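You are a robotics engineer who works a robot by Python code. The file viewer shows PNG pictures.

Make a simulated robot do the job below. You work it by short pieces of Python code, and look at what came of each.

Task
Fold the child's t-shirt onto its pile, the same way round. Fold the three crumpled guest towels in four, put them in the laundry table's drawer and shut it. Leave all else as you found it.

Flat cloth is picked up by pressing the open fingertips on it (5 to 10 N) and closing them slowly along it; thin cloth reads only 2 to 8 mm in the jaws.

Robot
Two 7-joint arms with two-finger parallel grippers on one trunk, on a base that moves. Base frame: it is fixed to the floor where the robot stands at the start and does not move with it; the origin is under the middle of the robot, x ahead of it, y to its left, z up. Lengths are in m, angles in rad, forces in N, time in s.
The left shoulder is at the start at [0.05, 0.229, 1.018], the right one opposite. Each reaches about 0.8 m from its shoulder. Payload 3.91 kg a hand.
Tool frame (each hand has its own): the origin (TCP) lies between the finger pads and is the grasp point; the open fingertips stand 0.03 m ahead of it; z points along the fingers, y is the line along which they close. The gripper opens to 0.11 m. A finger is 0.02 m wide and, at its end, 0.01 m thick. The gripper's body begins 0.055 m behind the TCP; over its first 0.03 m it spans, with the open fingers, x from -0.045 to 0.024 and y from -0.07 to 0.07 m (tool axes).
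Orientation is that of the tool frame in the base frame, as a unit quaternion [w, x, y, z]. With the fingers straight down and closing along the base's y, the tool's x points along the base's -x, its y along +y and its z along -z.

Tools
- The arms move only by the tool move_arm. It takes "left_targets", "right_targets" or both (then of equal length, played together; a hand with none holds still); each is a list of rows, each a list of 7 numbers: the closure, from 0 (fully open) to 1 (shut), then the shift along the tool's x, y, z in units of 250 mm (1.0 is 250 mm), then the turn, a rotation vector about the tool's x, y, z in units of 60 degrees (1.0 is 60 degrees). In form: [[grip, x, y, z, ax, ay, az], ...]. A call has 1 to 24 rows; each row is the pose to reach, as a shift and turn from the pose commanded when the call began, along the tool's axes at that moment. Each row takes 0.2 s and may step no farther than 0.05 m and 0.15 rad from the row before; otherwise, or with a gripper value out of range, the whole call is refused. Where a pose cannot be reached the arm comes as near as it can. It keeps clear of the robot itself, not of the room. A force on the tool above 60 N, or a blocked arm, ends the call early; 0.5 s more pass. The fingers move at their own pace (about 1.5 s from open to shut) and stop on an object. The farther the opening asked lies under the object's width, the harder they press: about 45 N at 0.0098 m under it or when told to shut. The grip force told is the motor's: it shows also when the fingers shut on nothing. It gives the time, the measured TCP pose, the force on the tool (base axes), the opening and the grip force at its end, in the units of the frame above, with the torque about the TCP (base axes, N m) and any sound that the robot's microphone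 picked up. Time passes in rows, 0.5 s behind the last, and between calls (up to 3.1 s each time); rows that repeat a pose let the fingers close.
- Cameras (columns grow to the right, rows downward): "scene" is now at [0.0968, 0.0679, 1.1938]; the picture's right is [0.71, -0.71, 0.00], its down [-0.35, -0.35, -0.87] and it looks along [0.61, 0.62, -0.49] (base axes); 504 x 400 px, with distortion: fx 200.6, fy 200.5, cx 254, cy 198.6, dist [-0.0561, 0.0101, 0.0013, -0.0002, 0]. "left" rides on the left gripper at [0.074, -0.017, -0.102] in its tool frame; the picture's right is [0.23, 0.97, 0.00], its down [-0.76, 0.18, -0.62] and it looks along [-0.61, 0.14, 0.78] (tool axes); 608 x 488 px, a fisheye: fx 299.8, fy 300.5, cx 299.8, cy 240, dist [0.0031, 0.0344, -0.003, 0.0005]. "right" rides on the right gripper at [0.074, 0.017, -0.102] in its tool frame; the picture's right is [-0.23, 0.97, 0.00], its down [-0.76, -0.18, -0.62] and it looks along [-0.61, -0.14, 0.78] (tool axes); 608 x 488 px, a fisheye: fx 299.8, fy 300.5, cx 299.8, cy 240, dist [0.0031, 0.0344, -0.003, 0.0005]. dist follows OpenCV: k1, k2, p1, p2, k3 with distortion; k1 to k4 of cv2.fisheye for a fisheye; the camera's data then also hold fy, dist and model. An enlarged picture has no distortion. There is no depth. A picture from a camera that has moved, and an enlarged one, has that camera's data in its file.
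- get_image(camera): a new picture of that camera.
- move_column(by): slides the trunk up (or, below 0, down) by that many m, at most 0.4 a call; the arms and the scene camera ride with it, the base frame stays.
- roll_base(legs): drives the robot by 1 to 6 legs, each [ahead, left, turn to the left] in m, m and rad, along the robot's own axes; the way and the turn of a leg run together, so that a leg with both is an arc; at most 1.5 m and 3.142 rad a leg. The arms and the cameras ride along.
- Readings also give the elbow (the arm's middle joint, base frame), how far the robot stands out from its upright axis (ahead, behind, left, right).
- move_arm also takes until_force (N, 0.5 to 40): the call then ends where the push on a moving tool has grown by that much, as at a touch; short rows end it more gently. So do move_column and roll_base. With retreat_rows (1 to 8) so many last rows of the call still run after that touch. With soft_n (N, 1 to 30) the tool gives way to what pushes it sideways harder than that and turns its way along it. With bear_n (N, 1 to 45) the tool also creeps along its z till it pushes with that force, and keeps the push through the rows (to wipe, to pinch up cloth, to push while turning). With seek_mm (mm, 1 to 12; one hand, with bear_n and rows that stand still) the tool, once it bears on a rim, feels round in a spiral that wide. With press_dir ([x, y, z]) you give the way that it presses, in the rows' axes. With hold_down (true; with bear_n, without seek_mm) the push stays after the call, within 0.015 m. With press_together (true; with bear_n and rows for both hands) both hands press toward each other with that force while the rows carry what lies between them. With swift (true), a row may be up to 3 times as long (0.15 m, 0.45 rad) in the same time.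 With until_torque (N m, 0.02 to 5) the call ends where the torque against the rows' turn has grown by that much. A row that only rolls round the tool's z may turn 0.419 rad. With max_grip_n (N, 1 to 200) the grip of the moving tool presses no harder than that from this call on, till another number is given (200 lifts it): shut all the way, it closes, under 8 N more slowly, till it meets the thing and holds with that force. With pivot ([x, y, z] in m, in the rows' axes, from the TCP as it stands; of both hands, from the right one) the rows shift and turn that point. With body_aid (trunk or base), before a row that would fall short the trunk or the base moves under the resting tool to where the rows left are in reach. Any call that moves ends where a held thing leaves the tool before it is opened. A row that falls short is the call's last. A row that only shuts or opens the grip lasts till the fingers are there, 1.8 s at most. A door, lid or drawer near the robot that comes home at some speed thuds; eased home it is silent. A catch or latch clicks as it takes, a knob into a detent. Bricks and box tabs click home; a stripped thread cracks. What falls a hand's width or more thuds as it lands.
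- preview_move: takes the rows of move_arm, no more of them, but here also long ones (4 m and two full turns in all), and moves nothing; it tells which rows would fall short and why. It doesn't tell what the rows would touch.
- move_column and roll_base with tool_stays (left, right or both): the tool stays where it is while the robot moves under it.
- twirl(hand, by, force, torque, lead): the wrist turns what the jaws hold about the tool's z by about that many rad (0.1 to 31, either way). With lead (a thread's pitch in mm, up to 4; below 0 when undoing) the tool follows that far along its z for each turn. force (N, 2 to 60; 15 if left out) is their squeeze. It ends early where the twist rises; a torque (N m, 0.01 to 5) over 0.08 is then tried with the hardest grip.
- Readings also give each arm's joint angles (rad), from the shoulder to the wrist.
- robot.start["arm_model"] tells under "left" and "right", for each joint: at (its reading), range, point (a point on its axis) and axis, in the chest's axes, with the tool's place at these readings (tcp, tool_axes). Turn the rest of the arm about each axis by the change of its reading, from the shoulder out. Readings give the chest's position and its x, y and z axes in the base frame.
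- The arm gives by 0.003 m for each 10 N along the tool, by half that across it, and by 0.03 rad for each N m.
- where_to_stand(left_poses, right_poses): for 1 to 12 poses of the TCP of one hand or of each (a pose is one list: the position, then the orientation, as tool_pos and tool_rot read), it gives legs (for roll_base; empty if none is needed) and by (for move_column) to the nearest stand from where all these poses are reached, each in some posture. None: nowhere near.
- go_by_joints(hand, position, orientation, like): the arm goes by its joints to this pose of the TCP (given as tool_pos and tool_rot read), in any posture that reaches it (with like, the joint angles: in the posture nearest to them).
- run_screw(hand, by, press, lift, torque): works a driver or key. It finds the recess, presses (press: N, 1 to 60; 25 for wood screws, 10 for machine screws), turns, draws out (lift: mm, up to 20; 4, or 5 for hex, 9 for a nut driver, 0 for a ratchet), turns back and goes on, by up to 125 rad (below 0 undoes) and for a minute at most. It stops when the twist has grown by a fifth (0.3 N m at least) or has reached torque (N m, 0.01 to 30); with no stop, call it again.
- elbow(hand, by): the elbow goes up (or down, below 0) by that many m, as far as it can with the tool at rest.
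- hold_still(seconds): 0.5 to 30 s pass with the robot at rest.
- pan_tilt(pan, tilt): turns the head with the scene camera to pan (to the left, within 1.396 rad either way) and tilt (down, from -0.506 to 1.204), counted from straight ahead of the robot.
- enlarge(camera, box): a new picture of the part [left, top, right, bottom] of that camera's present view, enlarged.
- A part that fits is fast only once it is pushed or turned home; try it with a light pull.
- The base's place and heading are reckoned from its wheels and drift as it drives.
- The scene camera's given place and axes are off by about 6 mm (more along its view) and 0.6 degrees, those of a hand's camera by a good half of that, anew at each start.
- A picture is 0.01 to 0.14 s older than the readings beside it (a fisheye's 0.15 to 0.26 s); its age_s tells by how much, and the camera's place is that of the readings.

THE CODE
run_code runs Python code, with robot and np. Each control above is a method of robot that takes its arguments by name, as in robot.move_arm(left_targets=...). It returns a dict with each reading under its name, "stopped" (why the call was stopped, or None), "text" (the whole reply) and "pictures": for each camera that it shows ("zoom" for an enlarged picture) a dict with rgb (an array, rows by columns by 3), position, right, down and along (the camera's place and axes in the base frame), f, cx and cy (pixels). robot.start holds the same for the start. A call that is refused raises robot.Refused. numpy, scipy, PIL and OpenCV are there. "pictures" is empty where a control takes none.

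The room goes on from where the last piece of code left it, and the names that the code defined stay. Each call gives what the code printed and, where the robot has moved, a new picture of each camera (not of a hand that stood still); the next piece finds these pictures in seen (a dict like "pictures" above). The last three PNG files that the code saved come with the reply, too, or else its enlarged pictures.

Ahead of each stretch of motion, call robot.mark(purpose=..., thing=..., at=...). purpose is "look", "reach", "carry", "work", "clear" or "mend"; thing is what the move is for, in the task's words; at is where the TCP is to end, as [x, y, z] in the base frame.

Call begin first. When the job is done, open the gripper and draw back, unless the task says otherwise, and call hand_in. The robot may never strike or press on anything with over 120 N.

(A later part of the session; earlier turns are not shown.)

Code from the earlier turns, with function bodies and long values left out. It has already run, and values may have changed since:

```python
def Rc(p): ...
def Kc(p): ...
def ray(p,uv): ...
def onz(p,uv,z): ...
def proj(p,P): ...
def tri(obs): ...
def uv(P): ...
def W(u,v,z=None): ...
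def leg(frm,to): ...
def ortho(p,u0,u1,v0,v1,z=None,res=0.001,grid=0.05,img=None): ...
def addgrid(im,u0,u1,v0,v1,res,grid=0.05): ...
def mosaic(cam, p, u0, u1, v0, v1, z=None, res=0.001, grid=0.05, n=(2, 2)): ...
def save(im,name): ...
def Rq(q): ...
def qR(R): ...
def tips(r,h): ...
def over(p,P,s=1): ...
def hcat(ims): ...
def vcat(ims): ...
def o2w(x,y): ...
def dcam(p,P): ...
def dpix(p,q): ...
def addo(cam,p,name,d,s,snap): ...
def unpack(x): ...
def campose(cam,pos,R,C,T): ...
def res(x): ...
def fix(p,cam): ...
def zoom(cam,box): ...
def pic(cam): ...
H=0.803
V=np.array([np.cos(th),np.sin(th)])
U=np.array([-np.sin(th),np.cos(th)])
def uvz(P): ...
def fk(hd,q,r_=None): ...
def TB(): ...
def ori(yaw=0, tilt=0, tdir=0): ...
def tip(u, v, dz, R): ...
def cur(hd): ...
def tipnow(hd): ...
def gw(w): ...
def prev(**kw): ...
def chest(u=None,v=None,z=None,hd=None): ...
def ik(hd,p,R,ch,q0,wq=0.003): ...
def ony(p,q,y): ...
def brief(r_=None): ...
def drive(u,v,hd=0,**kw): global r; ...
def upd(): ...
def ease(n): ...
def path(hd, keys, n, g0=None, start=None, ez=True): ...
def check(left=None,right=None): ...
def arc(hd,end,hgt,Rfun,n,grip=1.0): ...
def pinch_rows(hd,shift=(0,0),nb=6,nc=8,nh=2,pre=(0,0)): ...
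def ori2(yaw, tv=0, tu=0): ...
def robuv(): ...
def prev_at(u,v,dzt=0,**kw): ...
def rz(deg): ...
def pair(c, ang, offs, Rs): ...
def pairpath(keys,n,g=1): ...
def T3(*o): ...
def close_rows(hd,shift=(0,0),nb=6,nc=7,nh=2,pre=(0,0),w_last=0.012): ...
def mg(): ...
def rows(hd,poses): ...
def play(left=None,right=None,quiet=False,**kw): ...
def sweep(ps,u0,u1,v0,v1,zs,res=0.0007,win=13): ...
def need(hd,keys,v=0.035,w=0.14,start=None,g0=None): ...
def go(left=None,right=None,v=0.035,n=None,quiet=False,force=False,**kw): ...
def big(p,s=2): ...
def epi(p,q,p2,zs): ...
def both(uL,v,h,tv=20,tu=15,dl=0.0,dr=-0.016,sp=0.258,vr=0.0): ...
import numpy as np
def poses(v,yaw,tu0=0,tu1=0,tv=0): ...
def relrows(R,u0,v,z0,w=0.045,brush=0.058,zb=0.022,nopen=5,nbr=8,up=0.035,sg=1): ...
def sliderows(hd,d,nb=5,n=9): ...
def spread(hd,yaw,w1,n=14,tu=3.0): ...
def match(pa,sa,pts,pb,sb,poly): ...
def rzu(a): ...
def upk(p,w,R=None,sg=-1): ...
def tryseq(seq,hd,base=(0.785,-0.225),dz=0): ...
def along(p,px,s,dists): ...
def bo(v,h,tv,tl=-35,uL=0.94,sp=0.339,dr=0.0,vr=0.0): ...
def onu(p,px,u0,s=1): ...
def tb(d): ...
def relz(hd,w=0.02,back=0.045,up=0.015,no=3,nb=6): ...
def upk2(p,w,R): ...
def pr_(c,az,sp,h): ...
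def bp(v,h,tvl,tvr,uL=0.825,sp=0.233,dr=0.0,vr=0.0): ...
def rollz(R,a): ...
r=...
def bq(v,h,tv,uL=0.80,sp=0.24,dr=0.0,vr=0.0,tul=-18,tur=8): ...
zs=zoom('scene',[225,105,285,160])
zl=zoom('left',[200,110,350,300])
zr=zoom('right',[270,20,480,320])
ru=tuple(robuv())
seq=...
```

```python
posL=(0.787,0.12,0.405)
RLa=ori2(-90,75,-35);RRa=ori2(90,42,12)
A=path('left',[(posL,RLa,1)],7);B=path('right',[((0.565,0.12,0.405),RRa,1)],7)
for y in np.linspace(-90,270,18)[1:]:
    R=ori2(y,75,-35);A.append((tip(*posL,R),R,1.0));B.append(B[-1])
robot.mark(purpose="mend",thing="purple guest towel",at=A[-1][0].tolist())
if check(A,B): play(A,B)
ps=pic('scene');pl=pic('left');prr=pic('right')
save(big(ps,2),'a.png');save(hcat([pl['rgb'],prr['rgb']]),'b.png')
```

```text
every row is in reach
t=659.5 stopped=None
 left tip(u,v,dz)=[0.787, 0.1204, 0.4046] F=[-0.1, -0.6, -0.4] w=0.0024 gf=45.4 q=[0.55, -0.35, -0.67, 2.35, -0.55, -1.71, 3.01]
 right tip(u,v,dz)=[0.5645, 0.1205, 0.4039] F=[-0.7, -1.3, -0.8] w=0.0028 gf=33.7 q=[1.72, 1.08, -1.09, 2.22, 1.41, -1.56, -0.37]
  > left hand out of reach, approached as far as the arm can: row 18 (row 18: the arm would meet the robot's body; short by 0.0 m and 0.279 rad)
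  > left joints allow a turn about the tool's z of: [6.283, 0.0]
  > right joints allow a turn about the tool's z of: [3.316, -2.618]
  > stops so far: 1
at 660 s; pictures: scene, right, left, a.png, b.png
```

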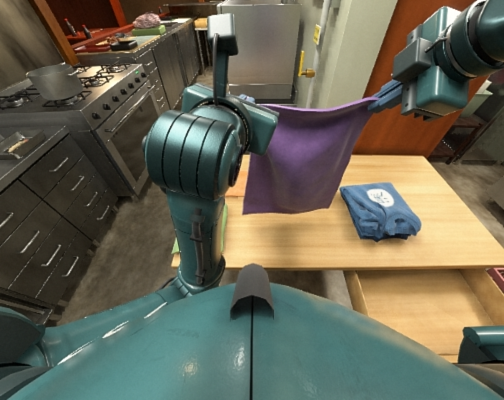

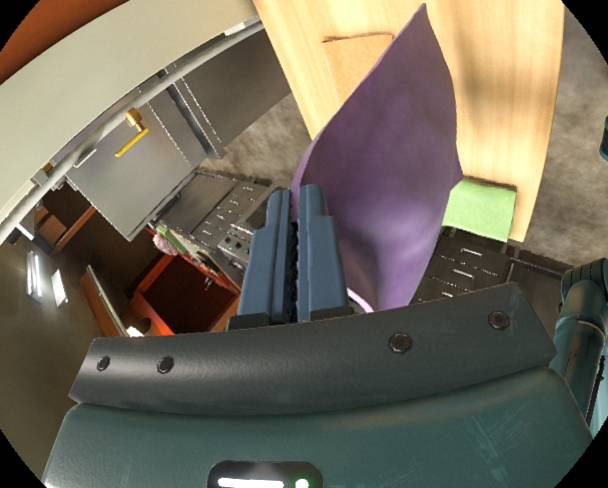

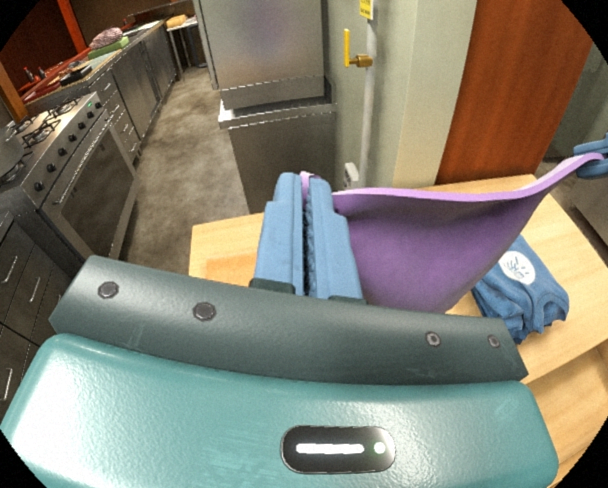

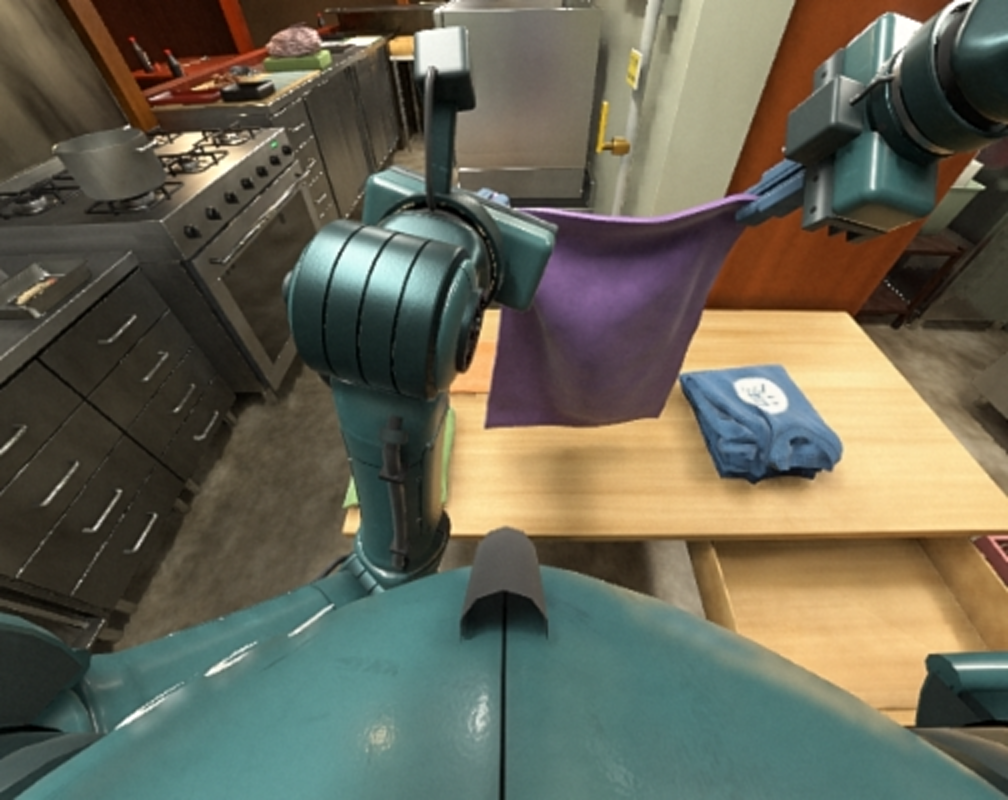

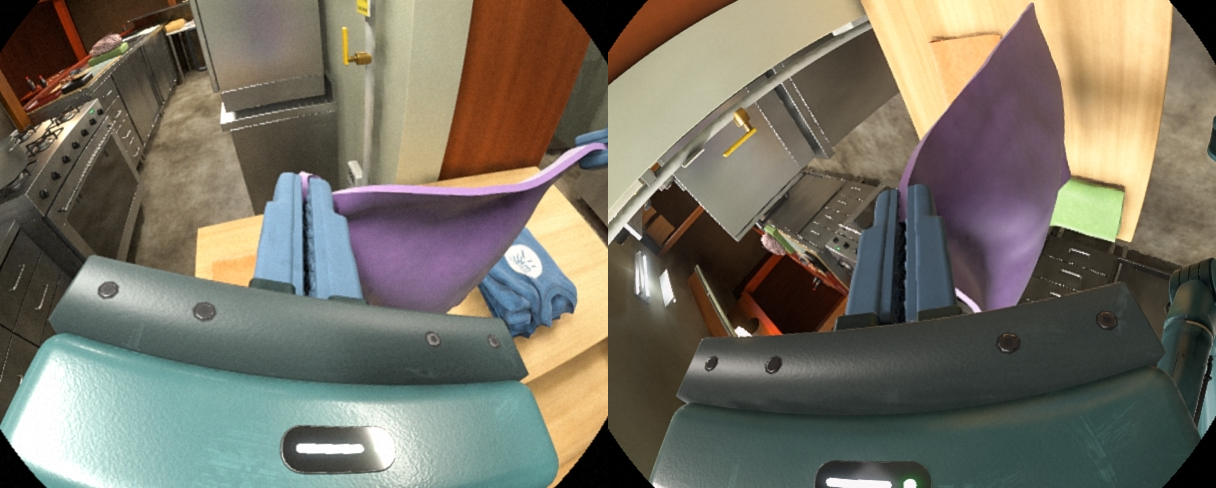

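```python
R=cur('left')[1];print('x',np.round(tb(R[:,0]),2),'z',np.round(tb(R[:,2]),2),'elbow',uvz(r['left_elbow'])[0]-[0,0,H])
zs=zoom('scene',[230,130,360,230]);zr=zoom('right',[330,0,490,220]);zl=zoom('left',[250,140,430,280])
save(big(zs,2),'a.png');save(big(zr,2),'b.png');save(big(zl,1),'c.png')
```

```text
x [-0.32  0.16  0.93] z [-0.15  0.97 -0.21] elbow [ 0.8855 -0.1208  0.1599]
at 663 s; pictures: a.png, b.png, c.png
```

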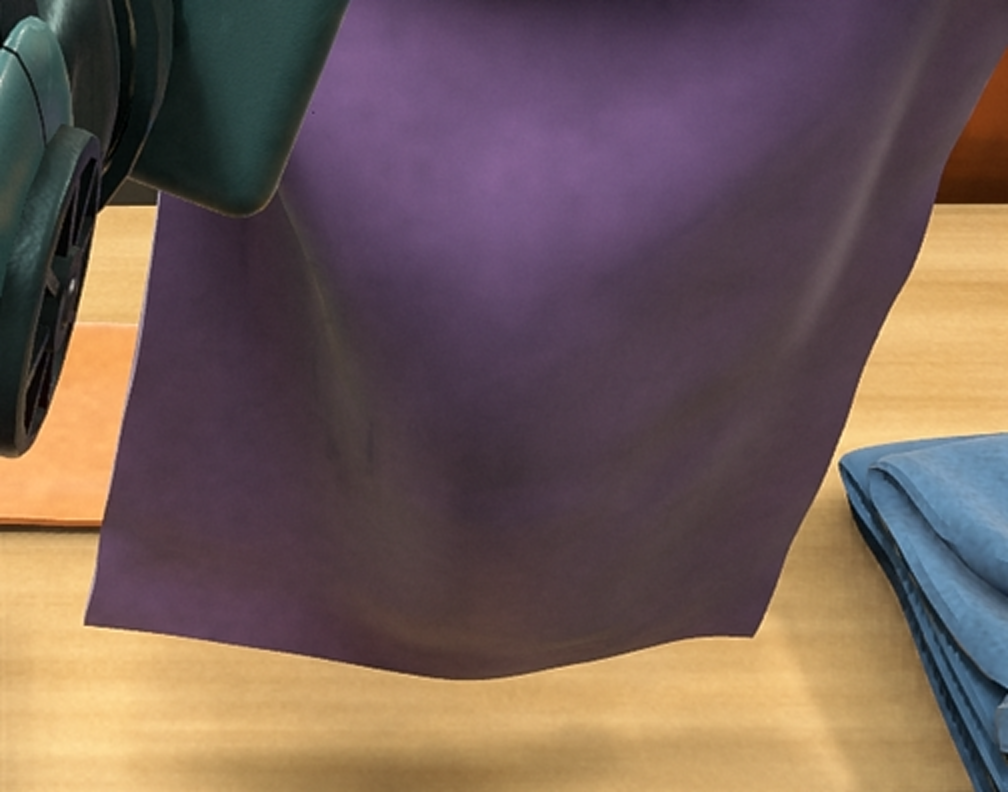

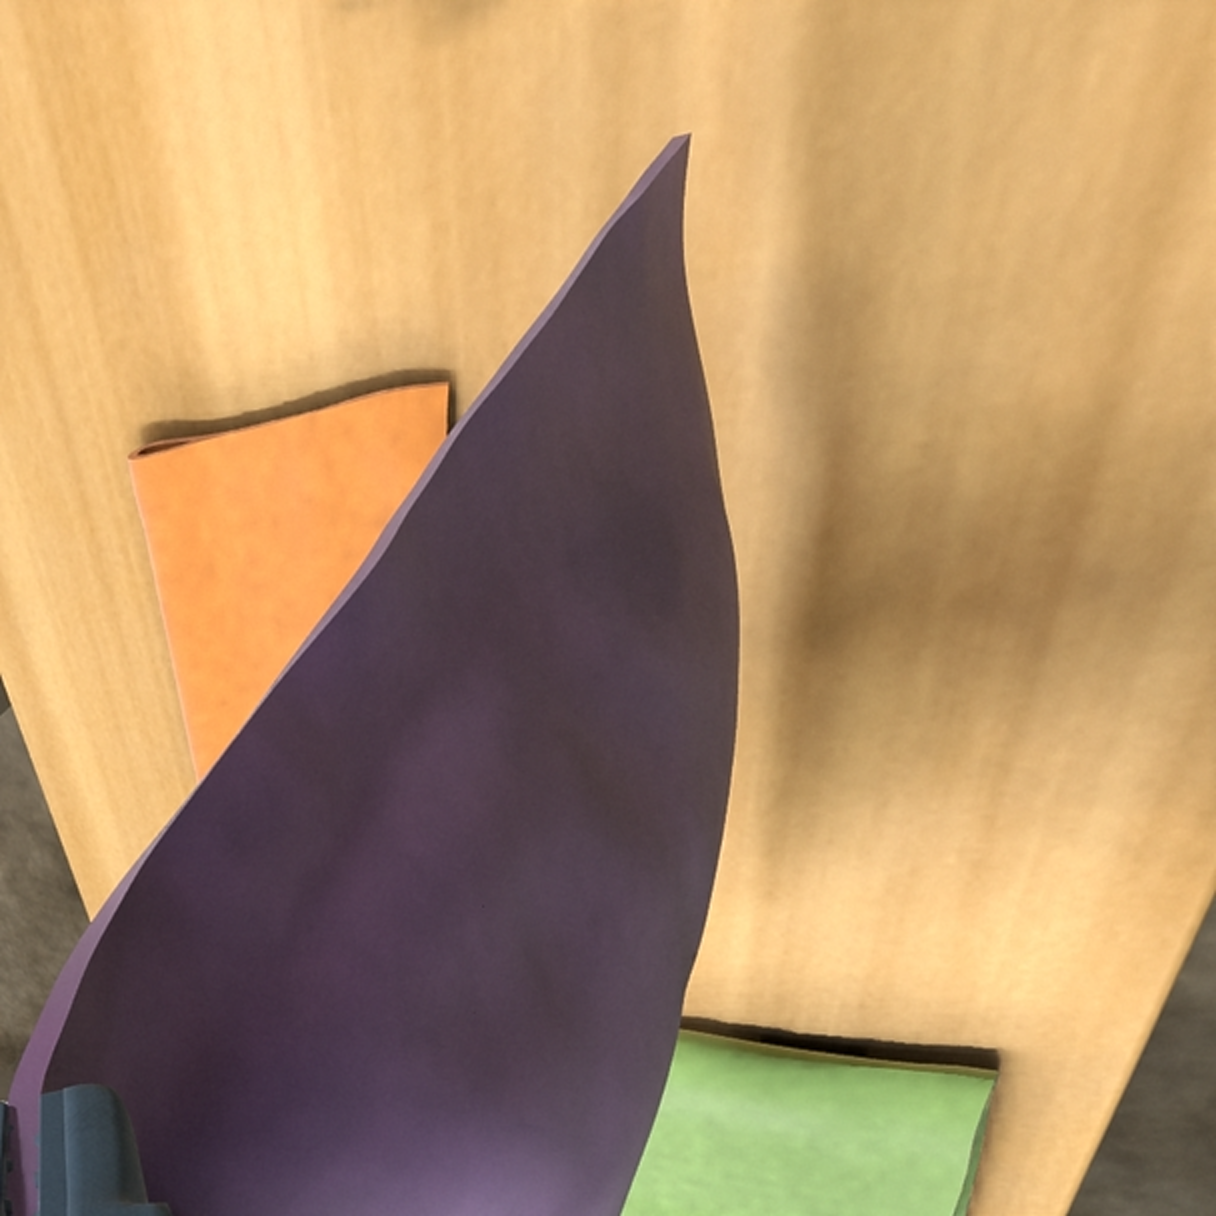

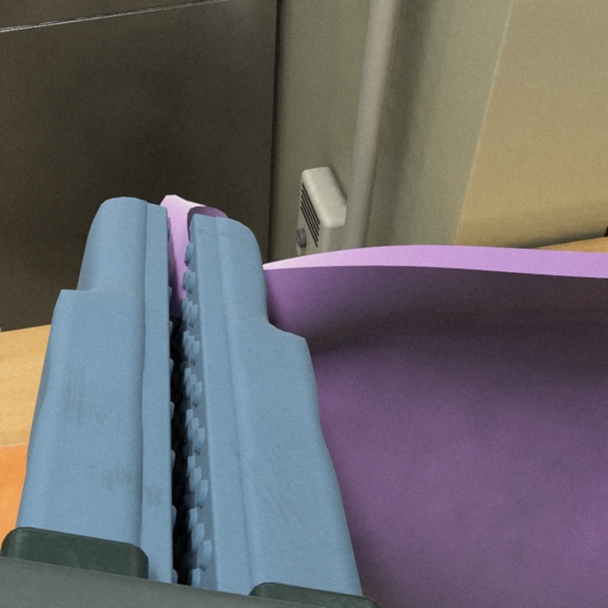

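```python
print('U2');U2=T3((zs,(755,637),2),(zr,(688,134),2))
print('bottom edge');be=match(zs,2,[(700,637),(600,660),(480,680),(380,668),(280,650),(180,637),(86,624)],zr,2,[(688,134),(684,240),(705,380),(737,560),(737,720),(715,880),(683,1020),(660,1100),(625,1210)])
print(along(zs,(86,624),2,[0.62,0.64,0.66,0.68]))
print('right long edge');re_=match(zs,2,[(790,545),(840,440),(880,330),(935,200),(960,130)],zr,2,[(688,134),(600,240),(480,400),(380,555),(270,695),(150,850),(70,1000)])
def Rz_(z,xh):
    z=np.array(z,float);z/=np.linalg.norm(z);x=np.array(xh,float);x-=z*(x@z);x/=np.linalg.norm(x)
    f=lambda d:np.r_[d[0]*U+d[1]*V,d[2]]
    X,Z=f(x),f(z);return np.c_[X,np.cross(Z,X),Z]
for yaw in(150,135,120):
  for tv,tu in((55,-10),(50,-25)):
    seq=[((0.80,0.07,0.40),ori2(yaw-5,65,tu)),((0.8,0.05,0.37),ori2(yaw,60,tu)),((0.8,0.15,0.25),ori2(yaw,tv,tu)),((0.8,0.28,0.137),ori2(yaw,tv,tu)),((0.8,0.15,0.1),ori2(yaw,tv,tu)),((0.8,0.04,0.025),ori2(yaw,tv,tu))]
    print(yaw,tv,tu,np.round(tb(seq[-1][1][:,0]),2),tryseq(seq,'left',base=ru)[:200])
```

```text
U2
[0.5411 0.1654 0.048 ] [0.0019 0.0019]
bottom edge
(700, 637) [685. 214.] [0.5598 0.1696 0.0402] [0. 0.]
(600, 660) [704. 375.] [0.6008 0.1655 0.0303] [0.0001 0.0001]
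(480, 680) [737. 571.] [0.6544 0.1504 0.037 ] [0.0001 0.0001]
(380, 668) [734. 742.] [0.6989 0.1401 0.06  ] [0.0001 0.0001]
(280, 650) [716. 874.] [0.7394 0.1379 0.0753] [0. 0.]
(180, 637) [694. 972.] [0.7785 0.141  0.0801] [0.0001 0.0001]
(86, 624) [ 674. 1050.] [0.8151 0.145  0.0838] [0.0002 0.0002]
[[0.8167 0.1594 0.0654]
 [0.8181 0.1717 0.0498]
 [0.8195 0.1841 0.0341]
 [0.8209 0.1965 0.0185]]
right long edge
(790, 545) [618. 218.] [0.5433 0.1618 0.1074] [0.0002 0.0002]
(840, 440) [530. 334.] [0.5457 0.1558 0.1705] [0. 0.]
(880, 330) [435. 469.] [0.5505 0.1519 0.2241] [0.0001 0.0001]
(935, 200) [327. 623.] [0.554  0.1467 0.2784] [0.0002 0.0002]
(960, 130) [262. 706.] [0.5559 0.1461 0.3028] [0.0001 0.0001]
150 55 -10 [-0.37  0.5   0.79] left hand would fall short: row 1, 2, 3, 4, 5, 6 (row 1: the arm would meet the robot's body; short by 0.036 m and 0.175 rad; another posture of the arm reaches the last pose; with body_aid the robot 
150 50 -25 [-0.17  0.56  0.81] left hand would fall short: row 1, 2, 3, 4, 5, 6 (row 1: the arm would meet the robot's body; short by 0.051 m and 0.244 rad; another posture of the arm reaches the last pose; with body_aid the robot 
135 55 -10 [-0.6   0.41  0.69] left hand would fall short: row 1, 2, 3, 5, 6 (row 1: the arm would meet the robot's body; short by 0.024 m and 0.209 rad; another posture of the arm reaches the last pose; with body_aid the robot loo
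135 50 -25 [-0.41  0.45  0.79] left hand would fall short: row 1, 2, 3, 4, 5, 6 (row 1: the arm would meet the robot's body; short by 0.015 m and 0.07 rad; another posture of the arm reaches the last pose; with body_aid the robot l
120 55 -10 [-0.78  0.29  0.55] left hand would fall short: row 1, 2, 3, 6 (row 1: the arm would meet the robot's body; short by 0.021 m and 0.279 rad; another posture of the arm reaches the last pose; with body_aid the robot looks 
120 50 -25 [-0.62  0.32  0.71] left hand would fall short: row 1, 2, 3, 6 (row 1: the arm would meet the robot's body; short by 0.017 m and 0.14 rad; another posture of the arm reaches the last pose; with body_aid the robot looks f
at 663 s; pictures: scene
```

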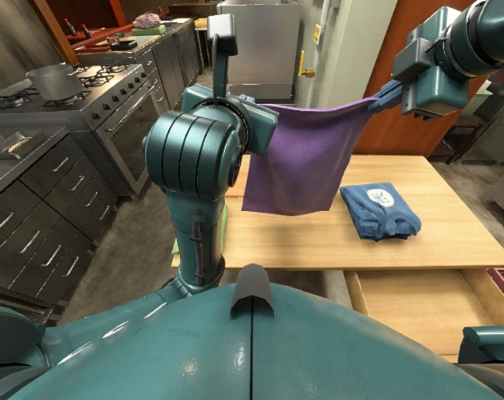

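```python
for base in [(0.774,-0.41),(0.68,-0.40),(0.68,-0.34),(0.62,-0.40)]:
  for yaw,tv,tu in((150,55,-10),(135,55,-10),(135,55,-30),(110,55,-10),(110,55,-30)):
    seq=[((0.80,0.05,0.40),ori2(yaw,70,tu)),((0.8,0.05,0.35),ori2(yaw,65,tu)),((0.8,0.15,0.25),ori2(yaw,tv,tu)),((0.8,0.28,0.137),ori2(yaw,tv,tu)),((0.8,0.15,0.1),ori2(yaw,tv,tu)),((0.8,0.04,0.025),ori2(yaw,tv,tu))]
    print(base,yaw,tv,tu,np.round(tb(seq[-1][1][:,0]),2),tryseq(seq,'left',base=base).replace('left hand would fall short:','')[:120])
```

```text
(0.774, -0.41) 150 55 -10 [-0.37  0.5   0.79]  row 1, 3, 4, 5, 6 (row 1: the arm would meet the robot's body; short by 0.003 m and 0.035 rad; another posture of the a
(0.774, -0.41) 135 55 -10 [-0.6   0.41  0.69]  row 6 (row 6: the arm would meet the robot's body; short by 0.119 m and 0.0 rad; another posture of the arm reaches the
(0.774, -0.41) 135 55 -30 [-0.32  0.41  0.86]  row 2, 3, 4, 5, 6 (row 2: the arm would meet the robot's body; short by 0.015 m and 0.035 rad; another posture of the a
(0.774, -0.41) 110 55 -10 [-0.88  0.2   0.44] every row is in reach
(0.774, -0.41) 110 55 -30 [-0.67  0.2   0.71] every row is in reach
(0.68, -0.4) 150 55 -10 [-0.37  0.5   0.79]  row 6 (row 6: the arm would meet the robot's body; short by 0.062 m and 0.0 rad; another posture of the arm reaches the
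(0.68, -0.4) 135 55 -10 [-0.6   0.41  0.69] every row is in reach
(0.68, -0.4) 135 55 -30 [-0.32  0.41  0.86]  row 1, 2 (row 1: joint 4 at its end (1 is at the shoulder); short by 0.025 m and 0.017 rad; another posture of the arm 
(0.68, -0.4) 110 55 -10 [-0.88  0.2   0.44] every row is in reach
(0.68, -0.4) 110 55 -30 [-0.67  0.2   0.71]  row 1, 2 (row 1: joint 4 at its end (1 is at the shoulder); short by 0.025 m and 0.087 rad; another posture of the arm 
(0.68, -0.34) 150 55 -10 [-0.37  0.5   0.79]  row 1, 2, 3, 6 (row 1: joint 4 at its end (1 is at the shoulder); short by 0.065 m and 0.087 rad; another posture of th
(0.68, -0.34) 135 55 -10 [-0.6   0.41  0.69]  row 1, 2, 3, 6 (row 1: joint 4 at its end (1 is at the shoulder); short by 0.065 m and 0.157 rad; another posture of th
(0.68, -0.34) 135 55 -30 [-0.32  0.41  0.86]  row 1, 2, 3 (row 1: joint 4 at its end (1 is at the shoulder); short by 0.075 m and 0.052 rad; another posture of the a
(0.68, -0.34) 110 55 -10 [-0.88  0.2   0.44]  row 1, 2, 3 (row 1: joint 4, 6 at its end (1 is at the shoulder); short by 0.065 m and 0.384 rad; another posture of th
(0.68, -0.34) 110 55 -30 [-0.67  0.2   0.71]  row 1, 2, 3 (row 1: joint 4 at its end (1 is at the shoulder); short by 0.076 m and 0.227 rad; another posture of the a
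(0.62, -0.4) 150 55 -10 [-0.37  0.5   0.79]  row 1, 2 (row 1: joint 4 at its end (1 is at the shoulder); short by 0.068 m and 0.052 rad; another posture of the arm 
(0.62, -0.4) 135 55 -10 [-0.6   0.41  0.69]  row 1, 2 (row 1: joint 4 at its end (1 is at the shoulder); short by 0.068 m and 0.122 rad; another posture of the arm 
(0.62, -0.4) 135 55 -30 [-0.32  0.41  0.86]  row 1, 2, 3 (row 1: joint 4 at its end (1 is at the shoulder); short by 0.085 m and 0.052 rad; another posture of the a
(0.62, -0.4) 110 55 -10 [-0.88  0.2   0.44]  row 1, 2 (row 1: joint 4 at its end (1 is at the shoulder); short by 0.067 m and 0.279 rad; another posture of the arm 
(0.62, -0.4) 110 55 -30 [-0.67  0.2   0.71]  row 1, 2, 3 (row 1: joint 4 at its end (1 is at the shoulder); short by 0.089 m and 0.209 rad; another posture of the a
at 663 s; pictures: scene
```

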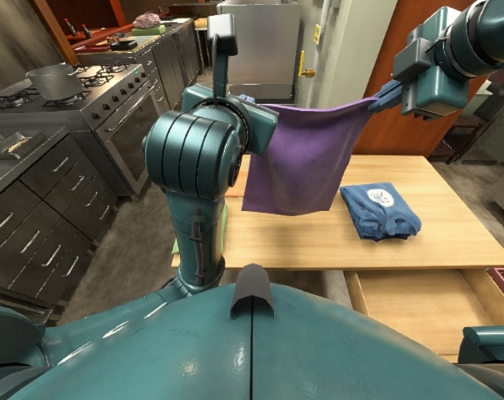

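```python
def bq(v,h,tvl,tvr,yl=110,uL=0.797,sp=0.24,dr=0.006,vr=0.0,tul=-30,tur=12):
    return ((uL,v,h),ori2(yl,tvl,tul),1),((uL-sp,v+vr,h+dr),ori2(90,tvr,tur),1)
KK=[bq(-0.02,0.375,72,42,yl=120),bq(0.03,0.345,68,42,yl=118),bq(0.09,0.305,62,42,yl=115),bq(0.16,0.235,55,42),bq(0.215,0.16,52,42),bq(0.17,0.145,52,48),bq(0.10,0.10,55,52),bq(0.045,0.025,58,55)]
for base in [(0.774,-0.49),(0.72,-0.49)]:
    print(base,tryseq([k[0][:2] for k in KK],'left',base=base)[:200]);print(tryseq([k[1][:2] for k in KK],'right',base=base)[:200])
```

```text
(0.774, -0.49) every row is in reach
every row is in reach
(0.72, -0.49) every row is in reach
every row is in reach
at 663 s; pictures: scene
```

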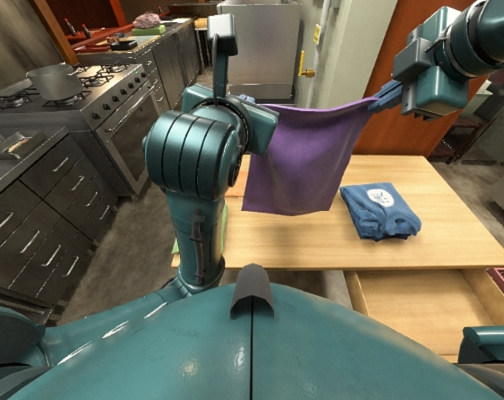

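```python
robot.mark(purpose="carry",thing="purple guest towel",at=tip(0.565,-0.037,0.404,cur('right')[1]).tolist())
drive(0.774,-0.49);brief()
ps=pic('scene');zs=zoom('scene',[230,100,380,240]);zr=zoom('right',[330,0,520,240])
save(big(zs,2),'a.png');save(big(zr,1),'b.png')
```

```text
robot [[ 0.7715 -0.4958]] -0.0003660838153895507 None
t=664.8 stopped=None
 left tip(u,v,dz)=[0.7851, -0.0375, 0.4054] F=[0.3, -0.6, 0.2] w=0.0024 gf=44.6 q=[0.56, -0.35, -0.67, 2.35, -0.55, -1.71, 3.01]
 right tip(u,v,dz)=[0.5627, -0.0373, 0.4042] F=[-0.5, -1.0, -0.7] w=0.0028 gf=33.7 q=[1.72, 1.08, -1.09, 2.22, 1.41, -1.56, -0.37]
  > stops so far: 1
at 665 s; pictures: scene, right, left, a.png, b.png
```

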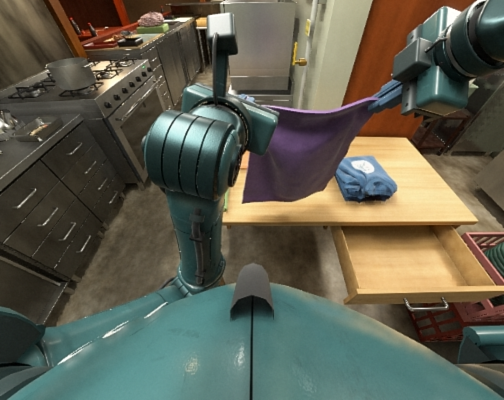

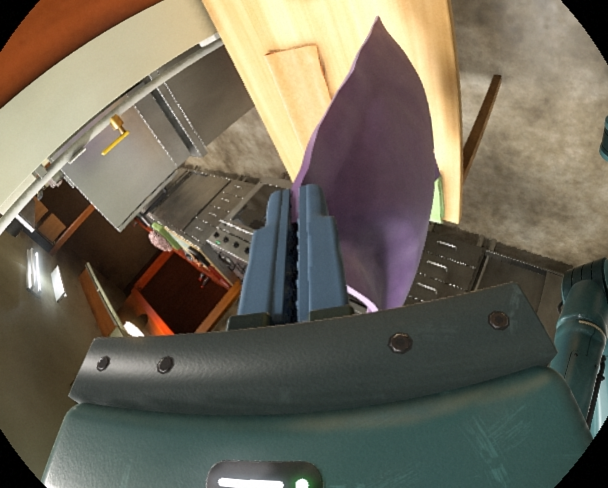

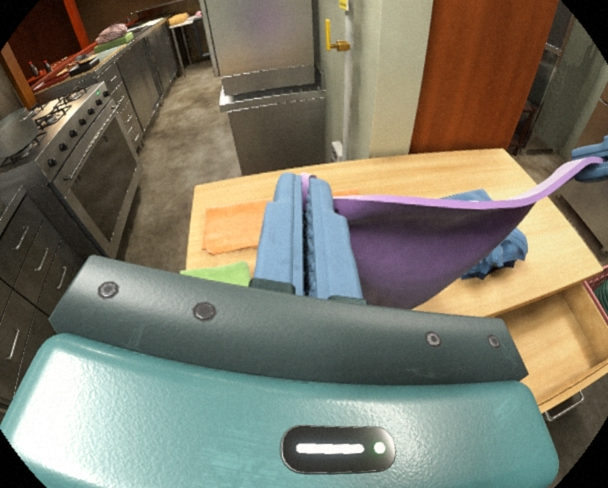

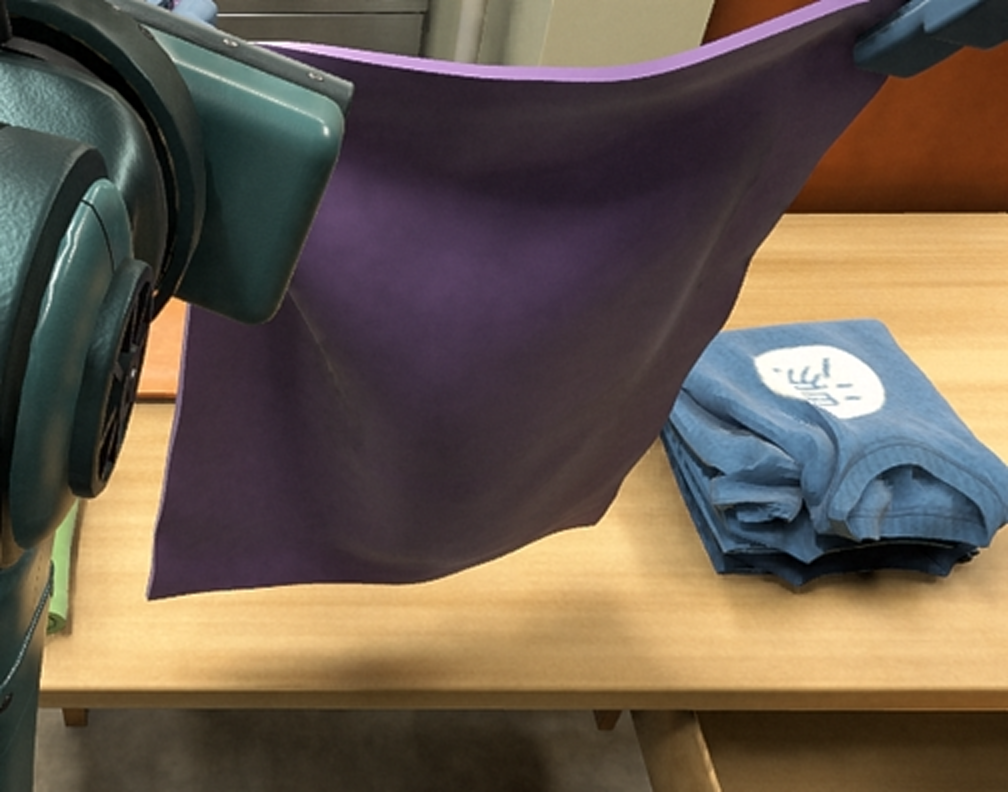

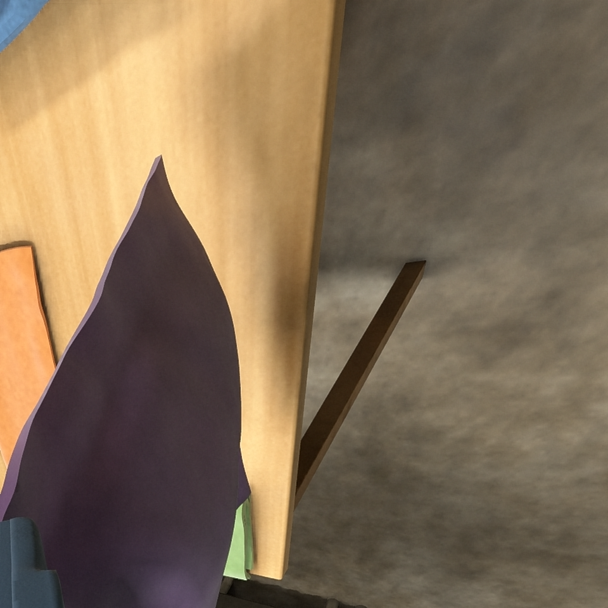

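```python
zs=zoom('scene',[230,100,380,240]);zr=zoom('right',[330,0,520,240])
save(big(zs,2),'a.png');save(big(zr,2),'b.png')
```

```text
at 668 s; pictures: a.png, b.png
```

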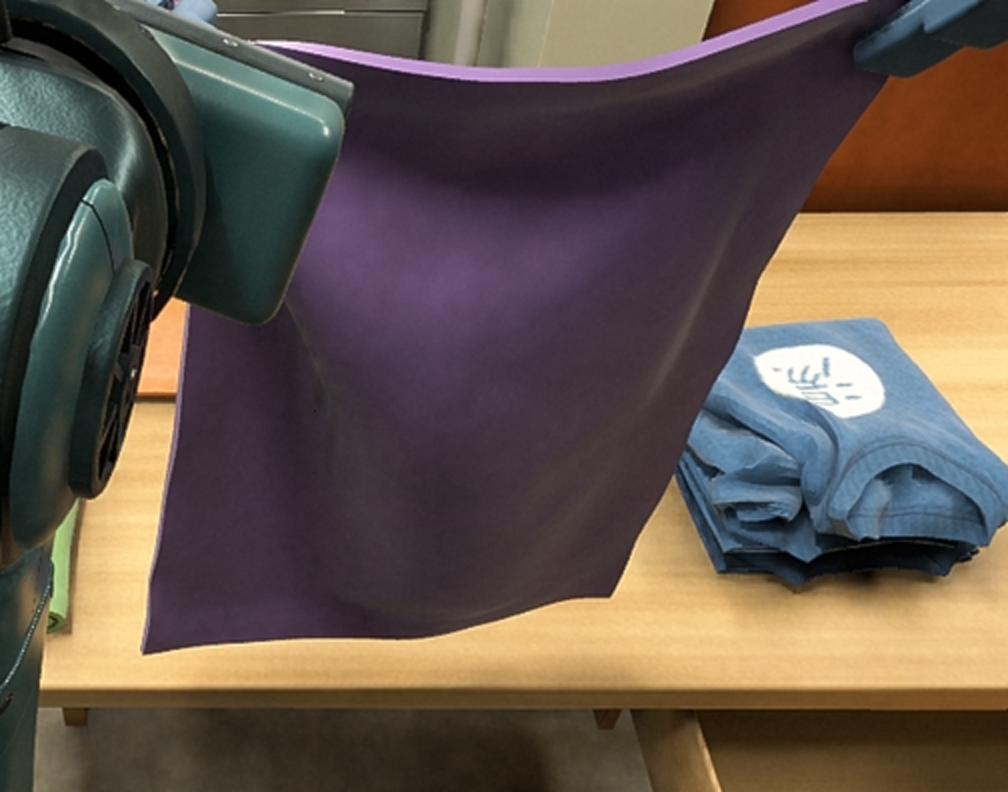

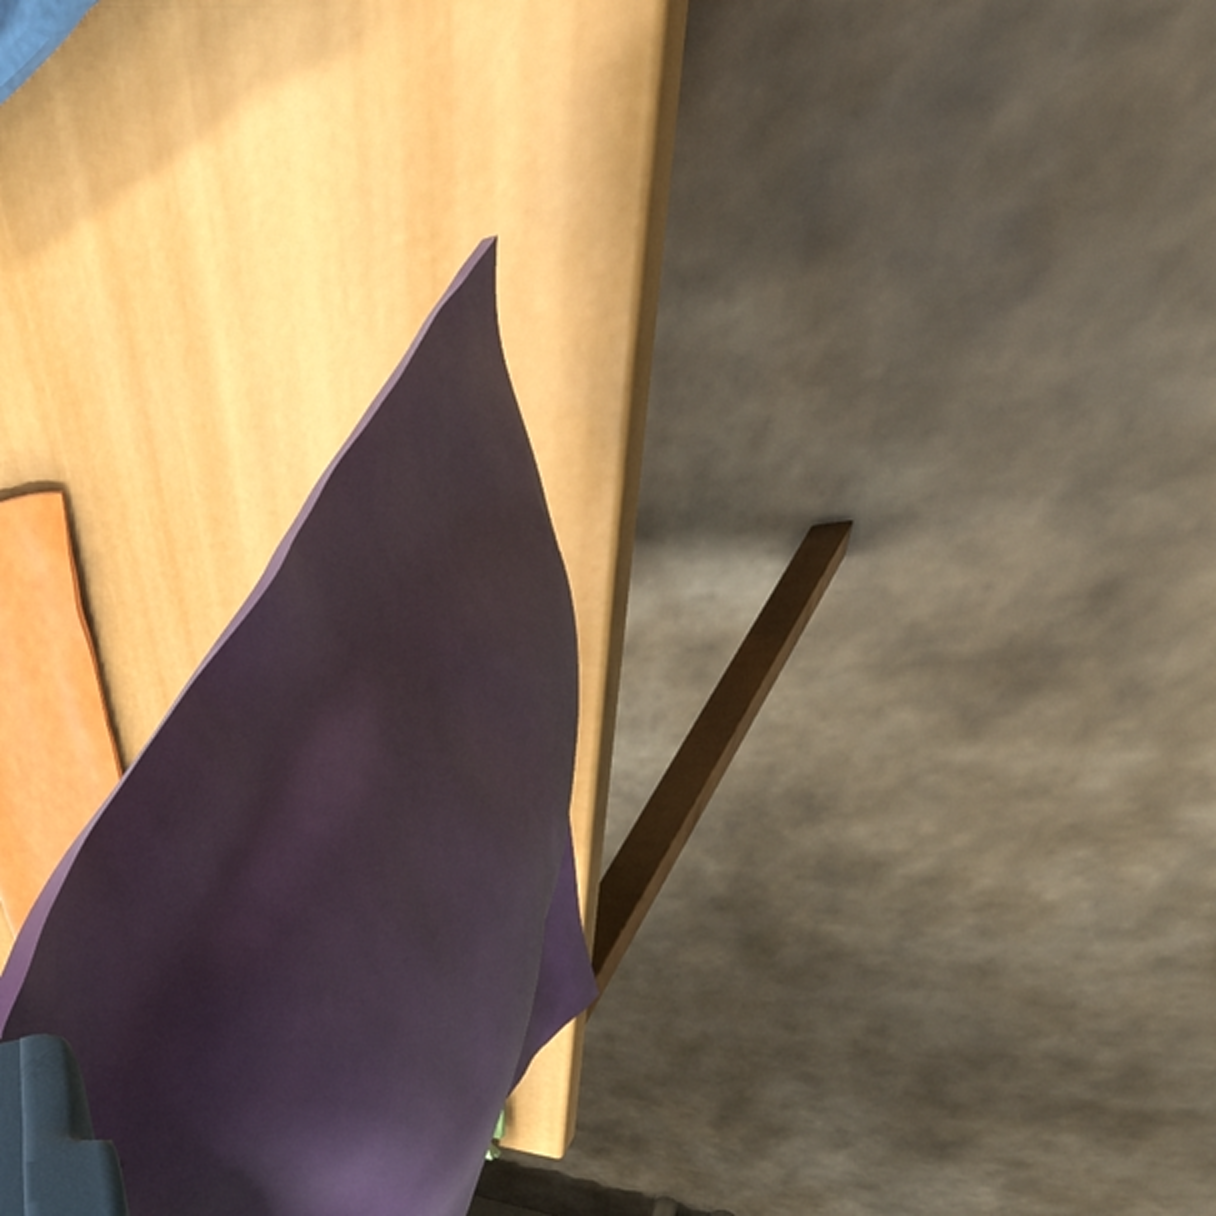

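```python
print('U2');U2=T3((zs,(611,597),2),(zr,(495,237),2))
print('U1');U1=T3((zs,(144,654),2),(zr,(598,995),2))
print('table edge',np.round(uv(onz(zs,np.array([[100,692],[900,692]])/2,H)),3))
print('orange near edge',np.round(uv(onz(zs,np.array([[160,399]])/2,H)),3),'green',np.round(uv(onz(zs,np.array([[68,600]])/2,H+0.005)),3))
```

```text
U2
[0.5427 0.0282 0.0513] [0.0019 0.0019]
U1
[ 0.8137 -0.0252  0.0719] [0.0019 0.0019]
table edge [[ 0.845 -0.002]
 [ 0.364 -0.008]]
orange near edge [[0.816 0.269]] green [[0.869 0.066]]
at 668 s; pictures: none, as the robot has not moved
```

```python
kw=dict(dr=0.022,vr=-0.022,uL=0.797,sp=0.238)
KK=[bq(-0.01,0.362,72,30,yl=120,**kw),bq(0.04,0.325,68,28,yl=118,**kw),bq(0.10,0.28,62,30,yl=115,**kw),bq(0.165,0.215,56,36,**kw),bq(0.225,0.145,52,42,**kw)]
robot.mark(purpose="work",thing="purple guest towel",at=tip(*KK[-1][1][0],KK[-1][1][1]).tolist())
ok=go(left=[k[0] for k in KK],right=[k[1] for k in KK],n=20);print(ok)
ps=pic('scene');zs=zoom('scene',[220,130,360,240]);pl=pic('left');prr=pic('right')
save(big(zs,2),'a.png');save(hcat([pl['rgb'],prr['rgb']]),'b.png')
```

```text
t=672.5 stopped=None
 left tip(u,v,dz)=[0.797, 0.225, 0.1451] F=[0.1, -2.9, 0.5] w=0.0024 gf=45.2 q=[0.74, -0.11, -0.31, 1.18, 0.16, -0.9, 2.52]
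 right tip(u,v,dz)=[0.5607, 0.202, 0.1662] F=[-1.3, 1.8, -0.8] w=0.0028 gf=33.7 q=[1.29, 0.68, -1.33, 1.34, 0.99, -0.9, -0.73]
  > left joints allow a turn about the tool's z of: [6.283, -0.698]
  > right joints allow a turn about the tool's z of: [4.887, -2.443]
  > stops so far: 1
True
at 673 s; pictures: scene, right, left, a.png, b.png
```

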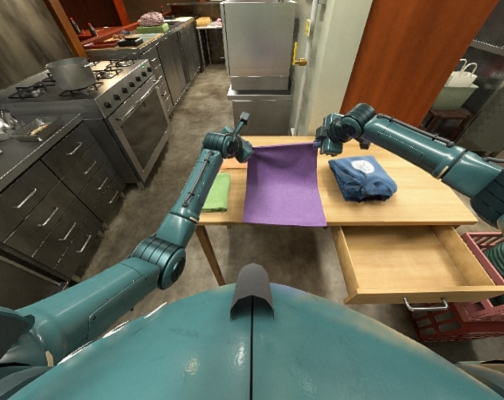

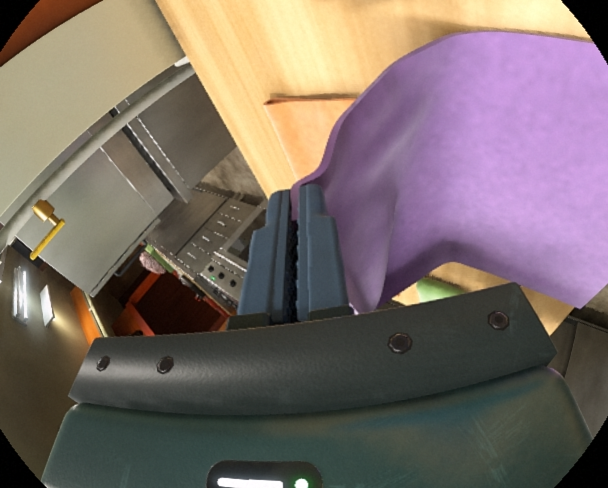

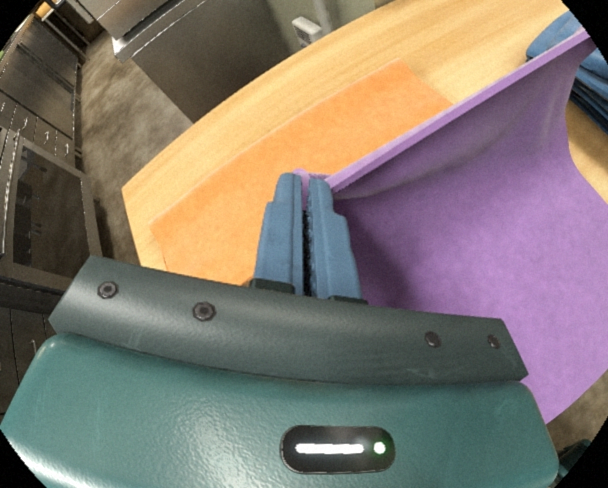

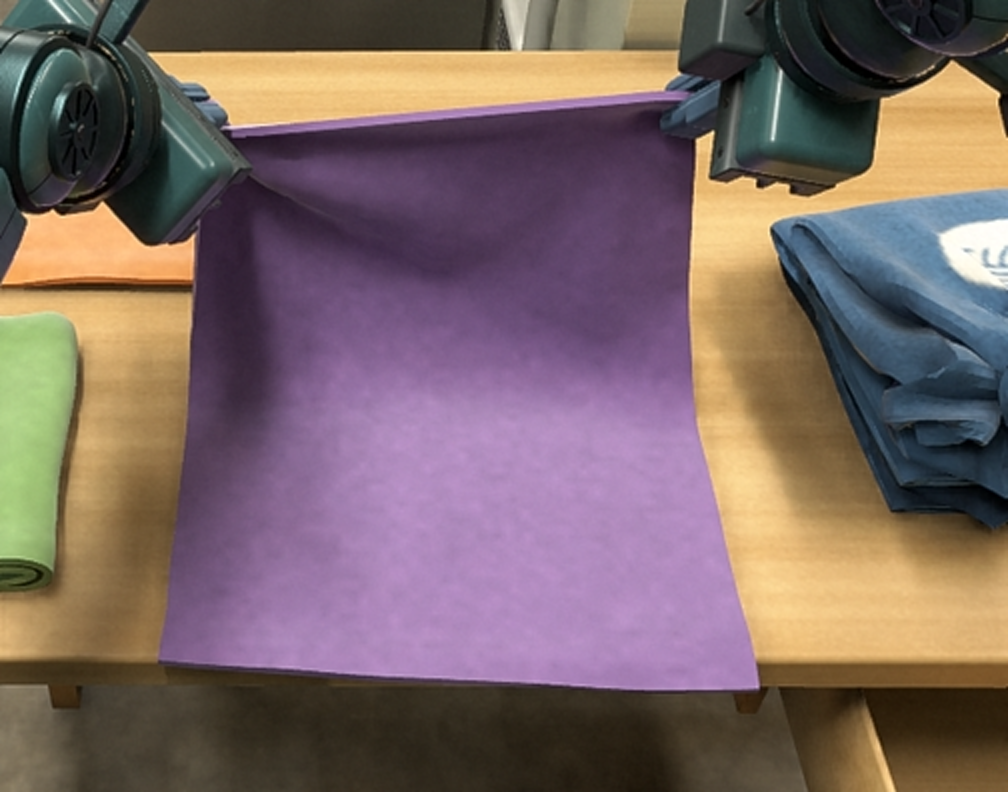

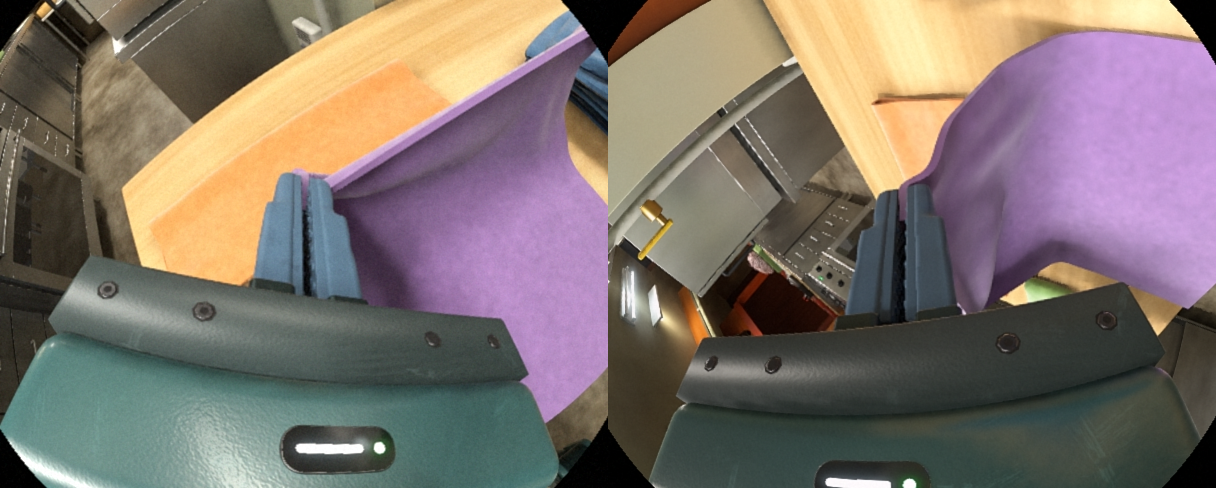

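```python
zs=zoom('scene',[220,130,360,240]);save(big(zs,2),'a.png')
print(np.round(uv(onz(zs,np.array([[160,661],[400,676],[600,688],[757,689],[175,550],[183,470],[735,600],[715,500],[698,430]])/2,H+0.003)),4))
print('table edge',np.round(uv(onz(zs,np.array([[60,660],[900,664]])/2,H)),4))
print('left edge up',along(zs,(197,230),2,[0.72,0.75,0.78,0.81]))
print('right edge up',along(zs,(694,145),2,[0.72,0.75,0.78,0.81]))
```

```text
[[ 0.8147 -0.0019]
 [ 0.7029 -0.0116]
 [ 0.6114 -0.0193]
 [ 0.5396 -0.0207]
 [ 0.8094  0.0652]
 [ 0.8067  0.1194]
 [ 0.5377  0.0305]
 [ 0.5328  0.0947]
 [ 0.5307  0.1447]]
table edge [[ 0.8622  0.0013]
 [ 0.4683 -0.0056]]
left edge up [[0.7968 0.1854 0.1088]
 [0.7978 0.209  0.0903]
 [0.7989 0.2327 0.0719]
 [0.7999 0.2564 0.0535]]
right edge up [[0.5601 0.1825 0.1579]
 [0.5513 0.206  0.1415]
 [0.5425 0.2295 0.1251]
 [0.5336 0.2531 0.1087]]
at 673 s; pictures: a.png
```

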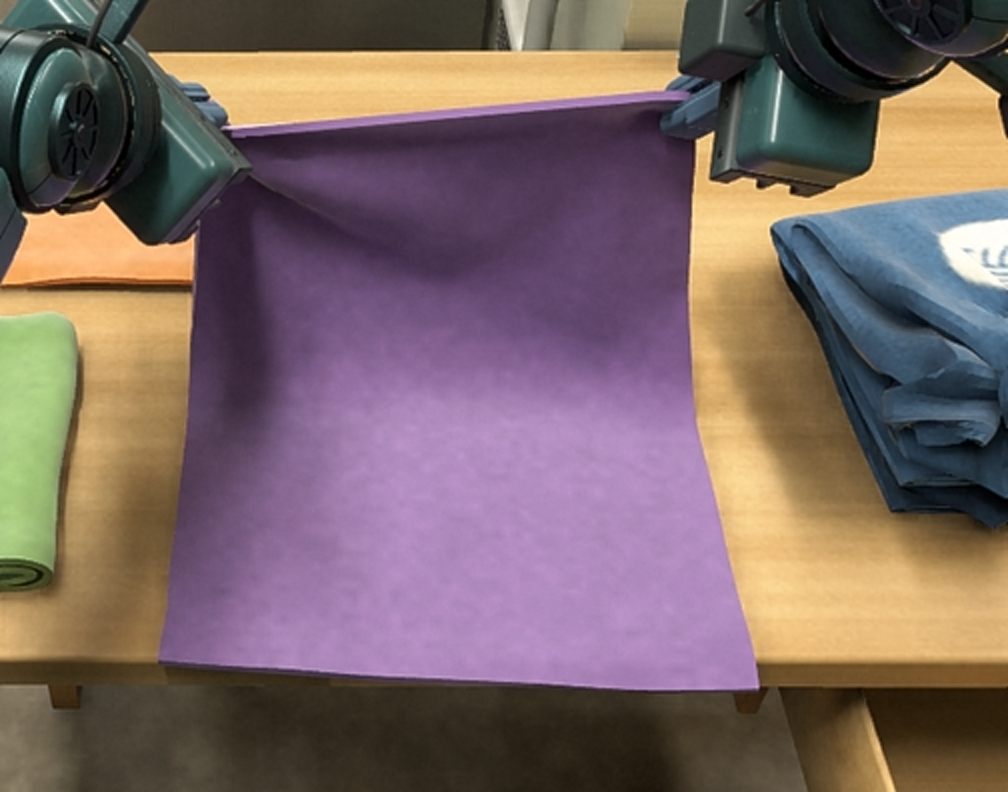

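```python
Lk=[((0.788,0.16,0.135),ori2(115,52,-30),1),((0.784,0.09,0.09),ori2(115,55,-30),1),((0.783,0.037,0.022),ori2(112,58,-30),1)]
Rk=[((0.552,0.135,0.152),ori2(90,48,12),1),((0.549,0.06,0.10),ori2(90,53,12),1),((0.548,0.003,0.02),ori2(90,58,12),1)]
robot.mark(purpose="work",thing="purple guest towel",at=tip(*Rk[-1][0],Rk[-1][1]).tolist())
ok=go(left=Lk,right=Rk,n=16);print(ok)
ps=pic('scene');zs=zoom('scene',[220,140,360,250]);pl=pic('left');prr=pic('right')
save(big(zs,2),'a.png');save(hcat([pl['rgb'],prr['rgb']]),'b.png')
```

```text
t=676.6 stopped=None
 left tip(u,v,dz)=[0.784, 0.0363, 0.0219] F=[0.3, -1.8, 0.3] w=0.0024 gf=45.3 q=[0.06, 0.02, -0.53, 1.71, -0.27, -0.7, 2.91]
 right tip(u,v,dz)=[0.5475, 0.004, 0.0196] F=[-1.6, 0.7, -0.8] w=0.0028 gf=33.8 q=[0.59, 1.01, -1.35, 1.97, -0.3, -0.84, 0.23]
  > left joints allow a turn about the tool's z of: [6.283, 0.0]
  > right joints allow a turn about the tool's z of: [4.538, -4.014]
  > stops so far: 1
True
at 677 s; pictures: scene, right, left, a.png, b.png
```

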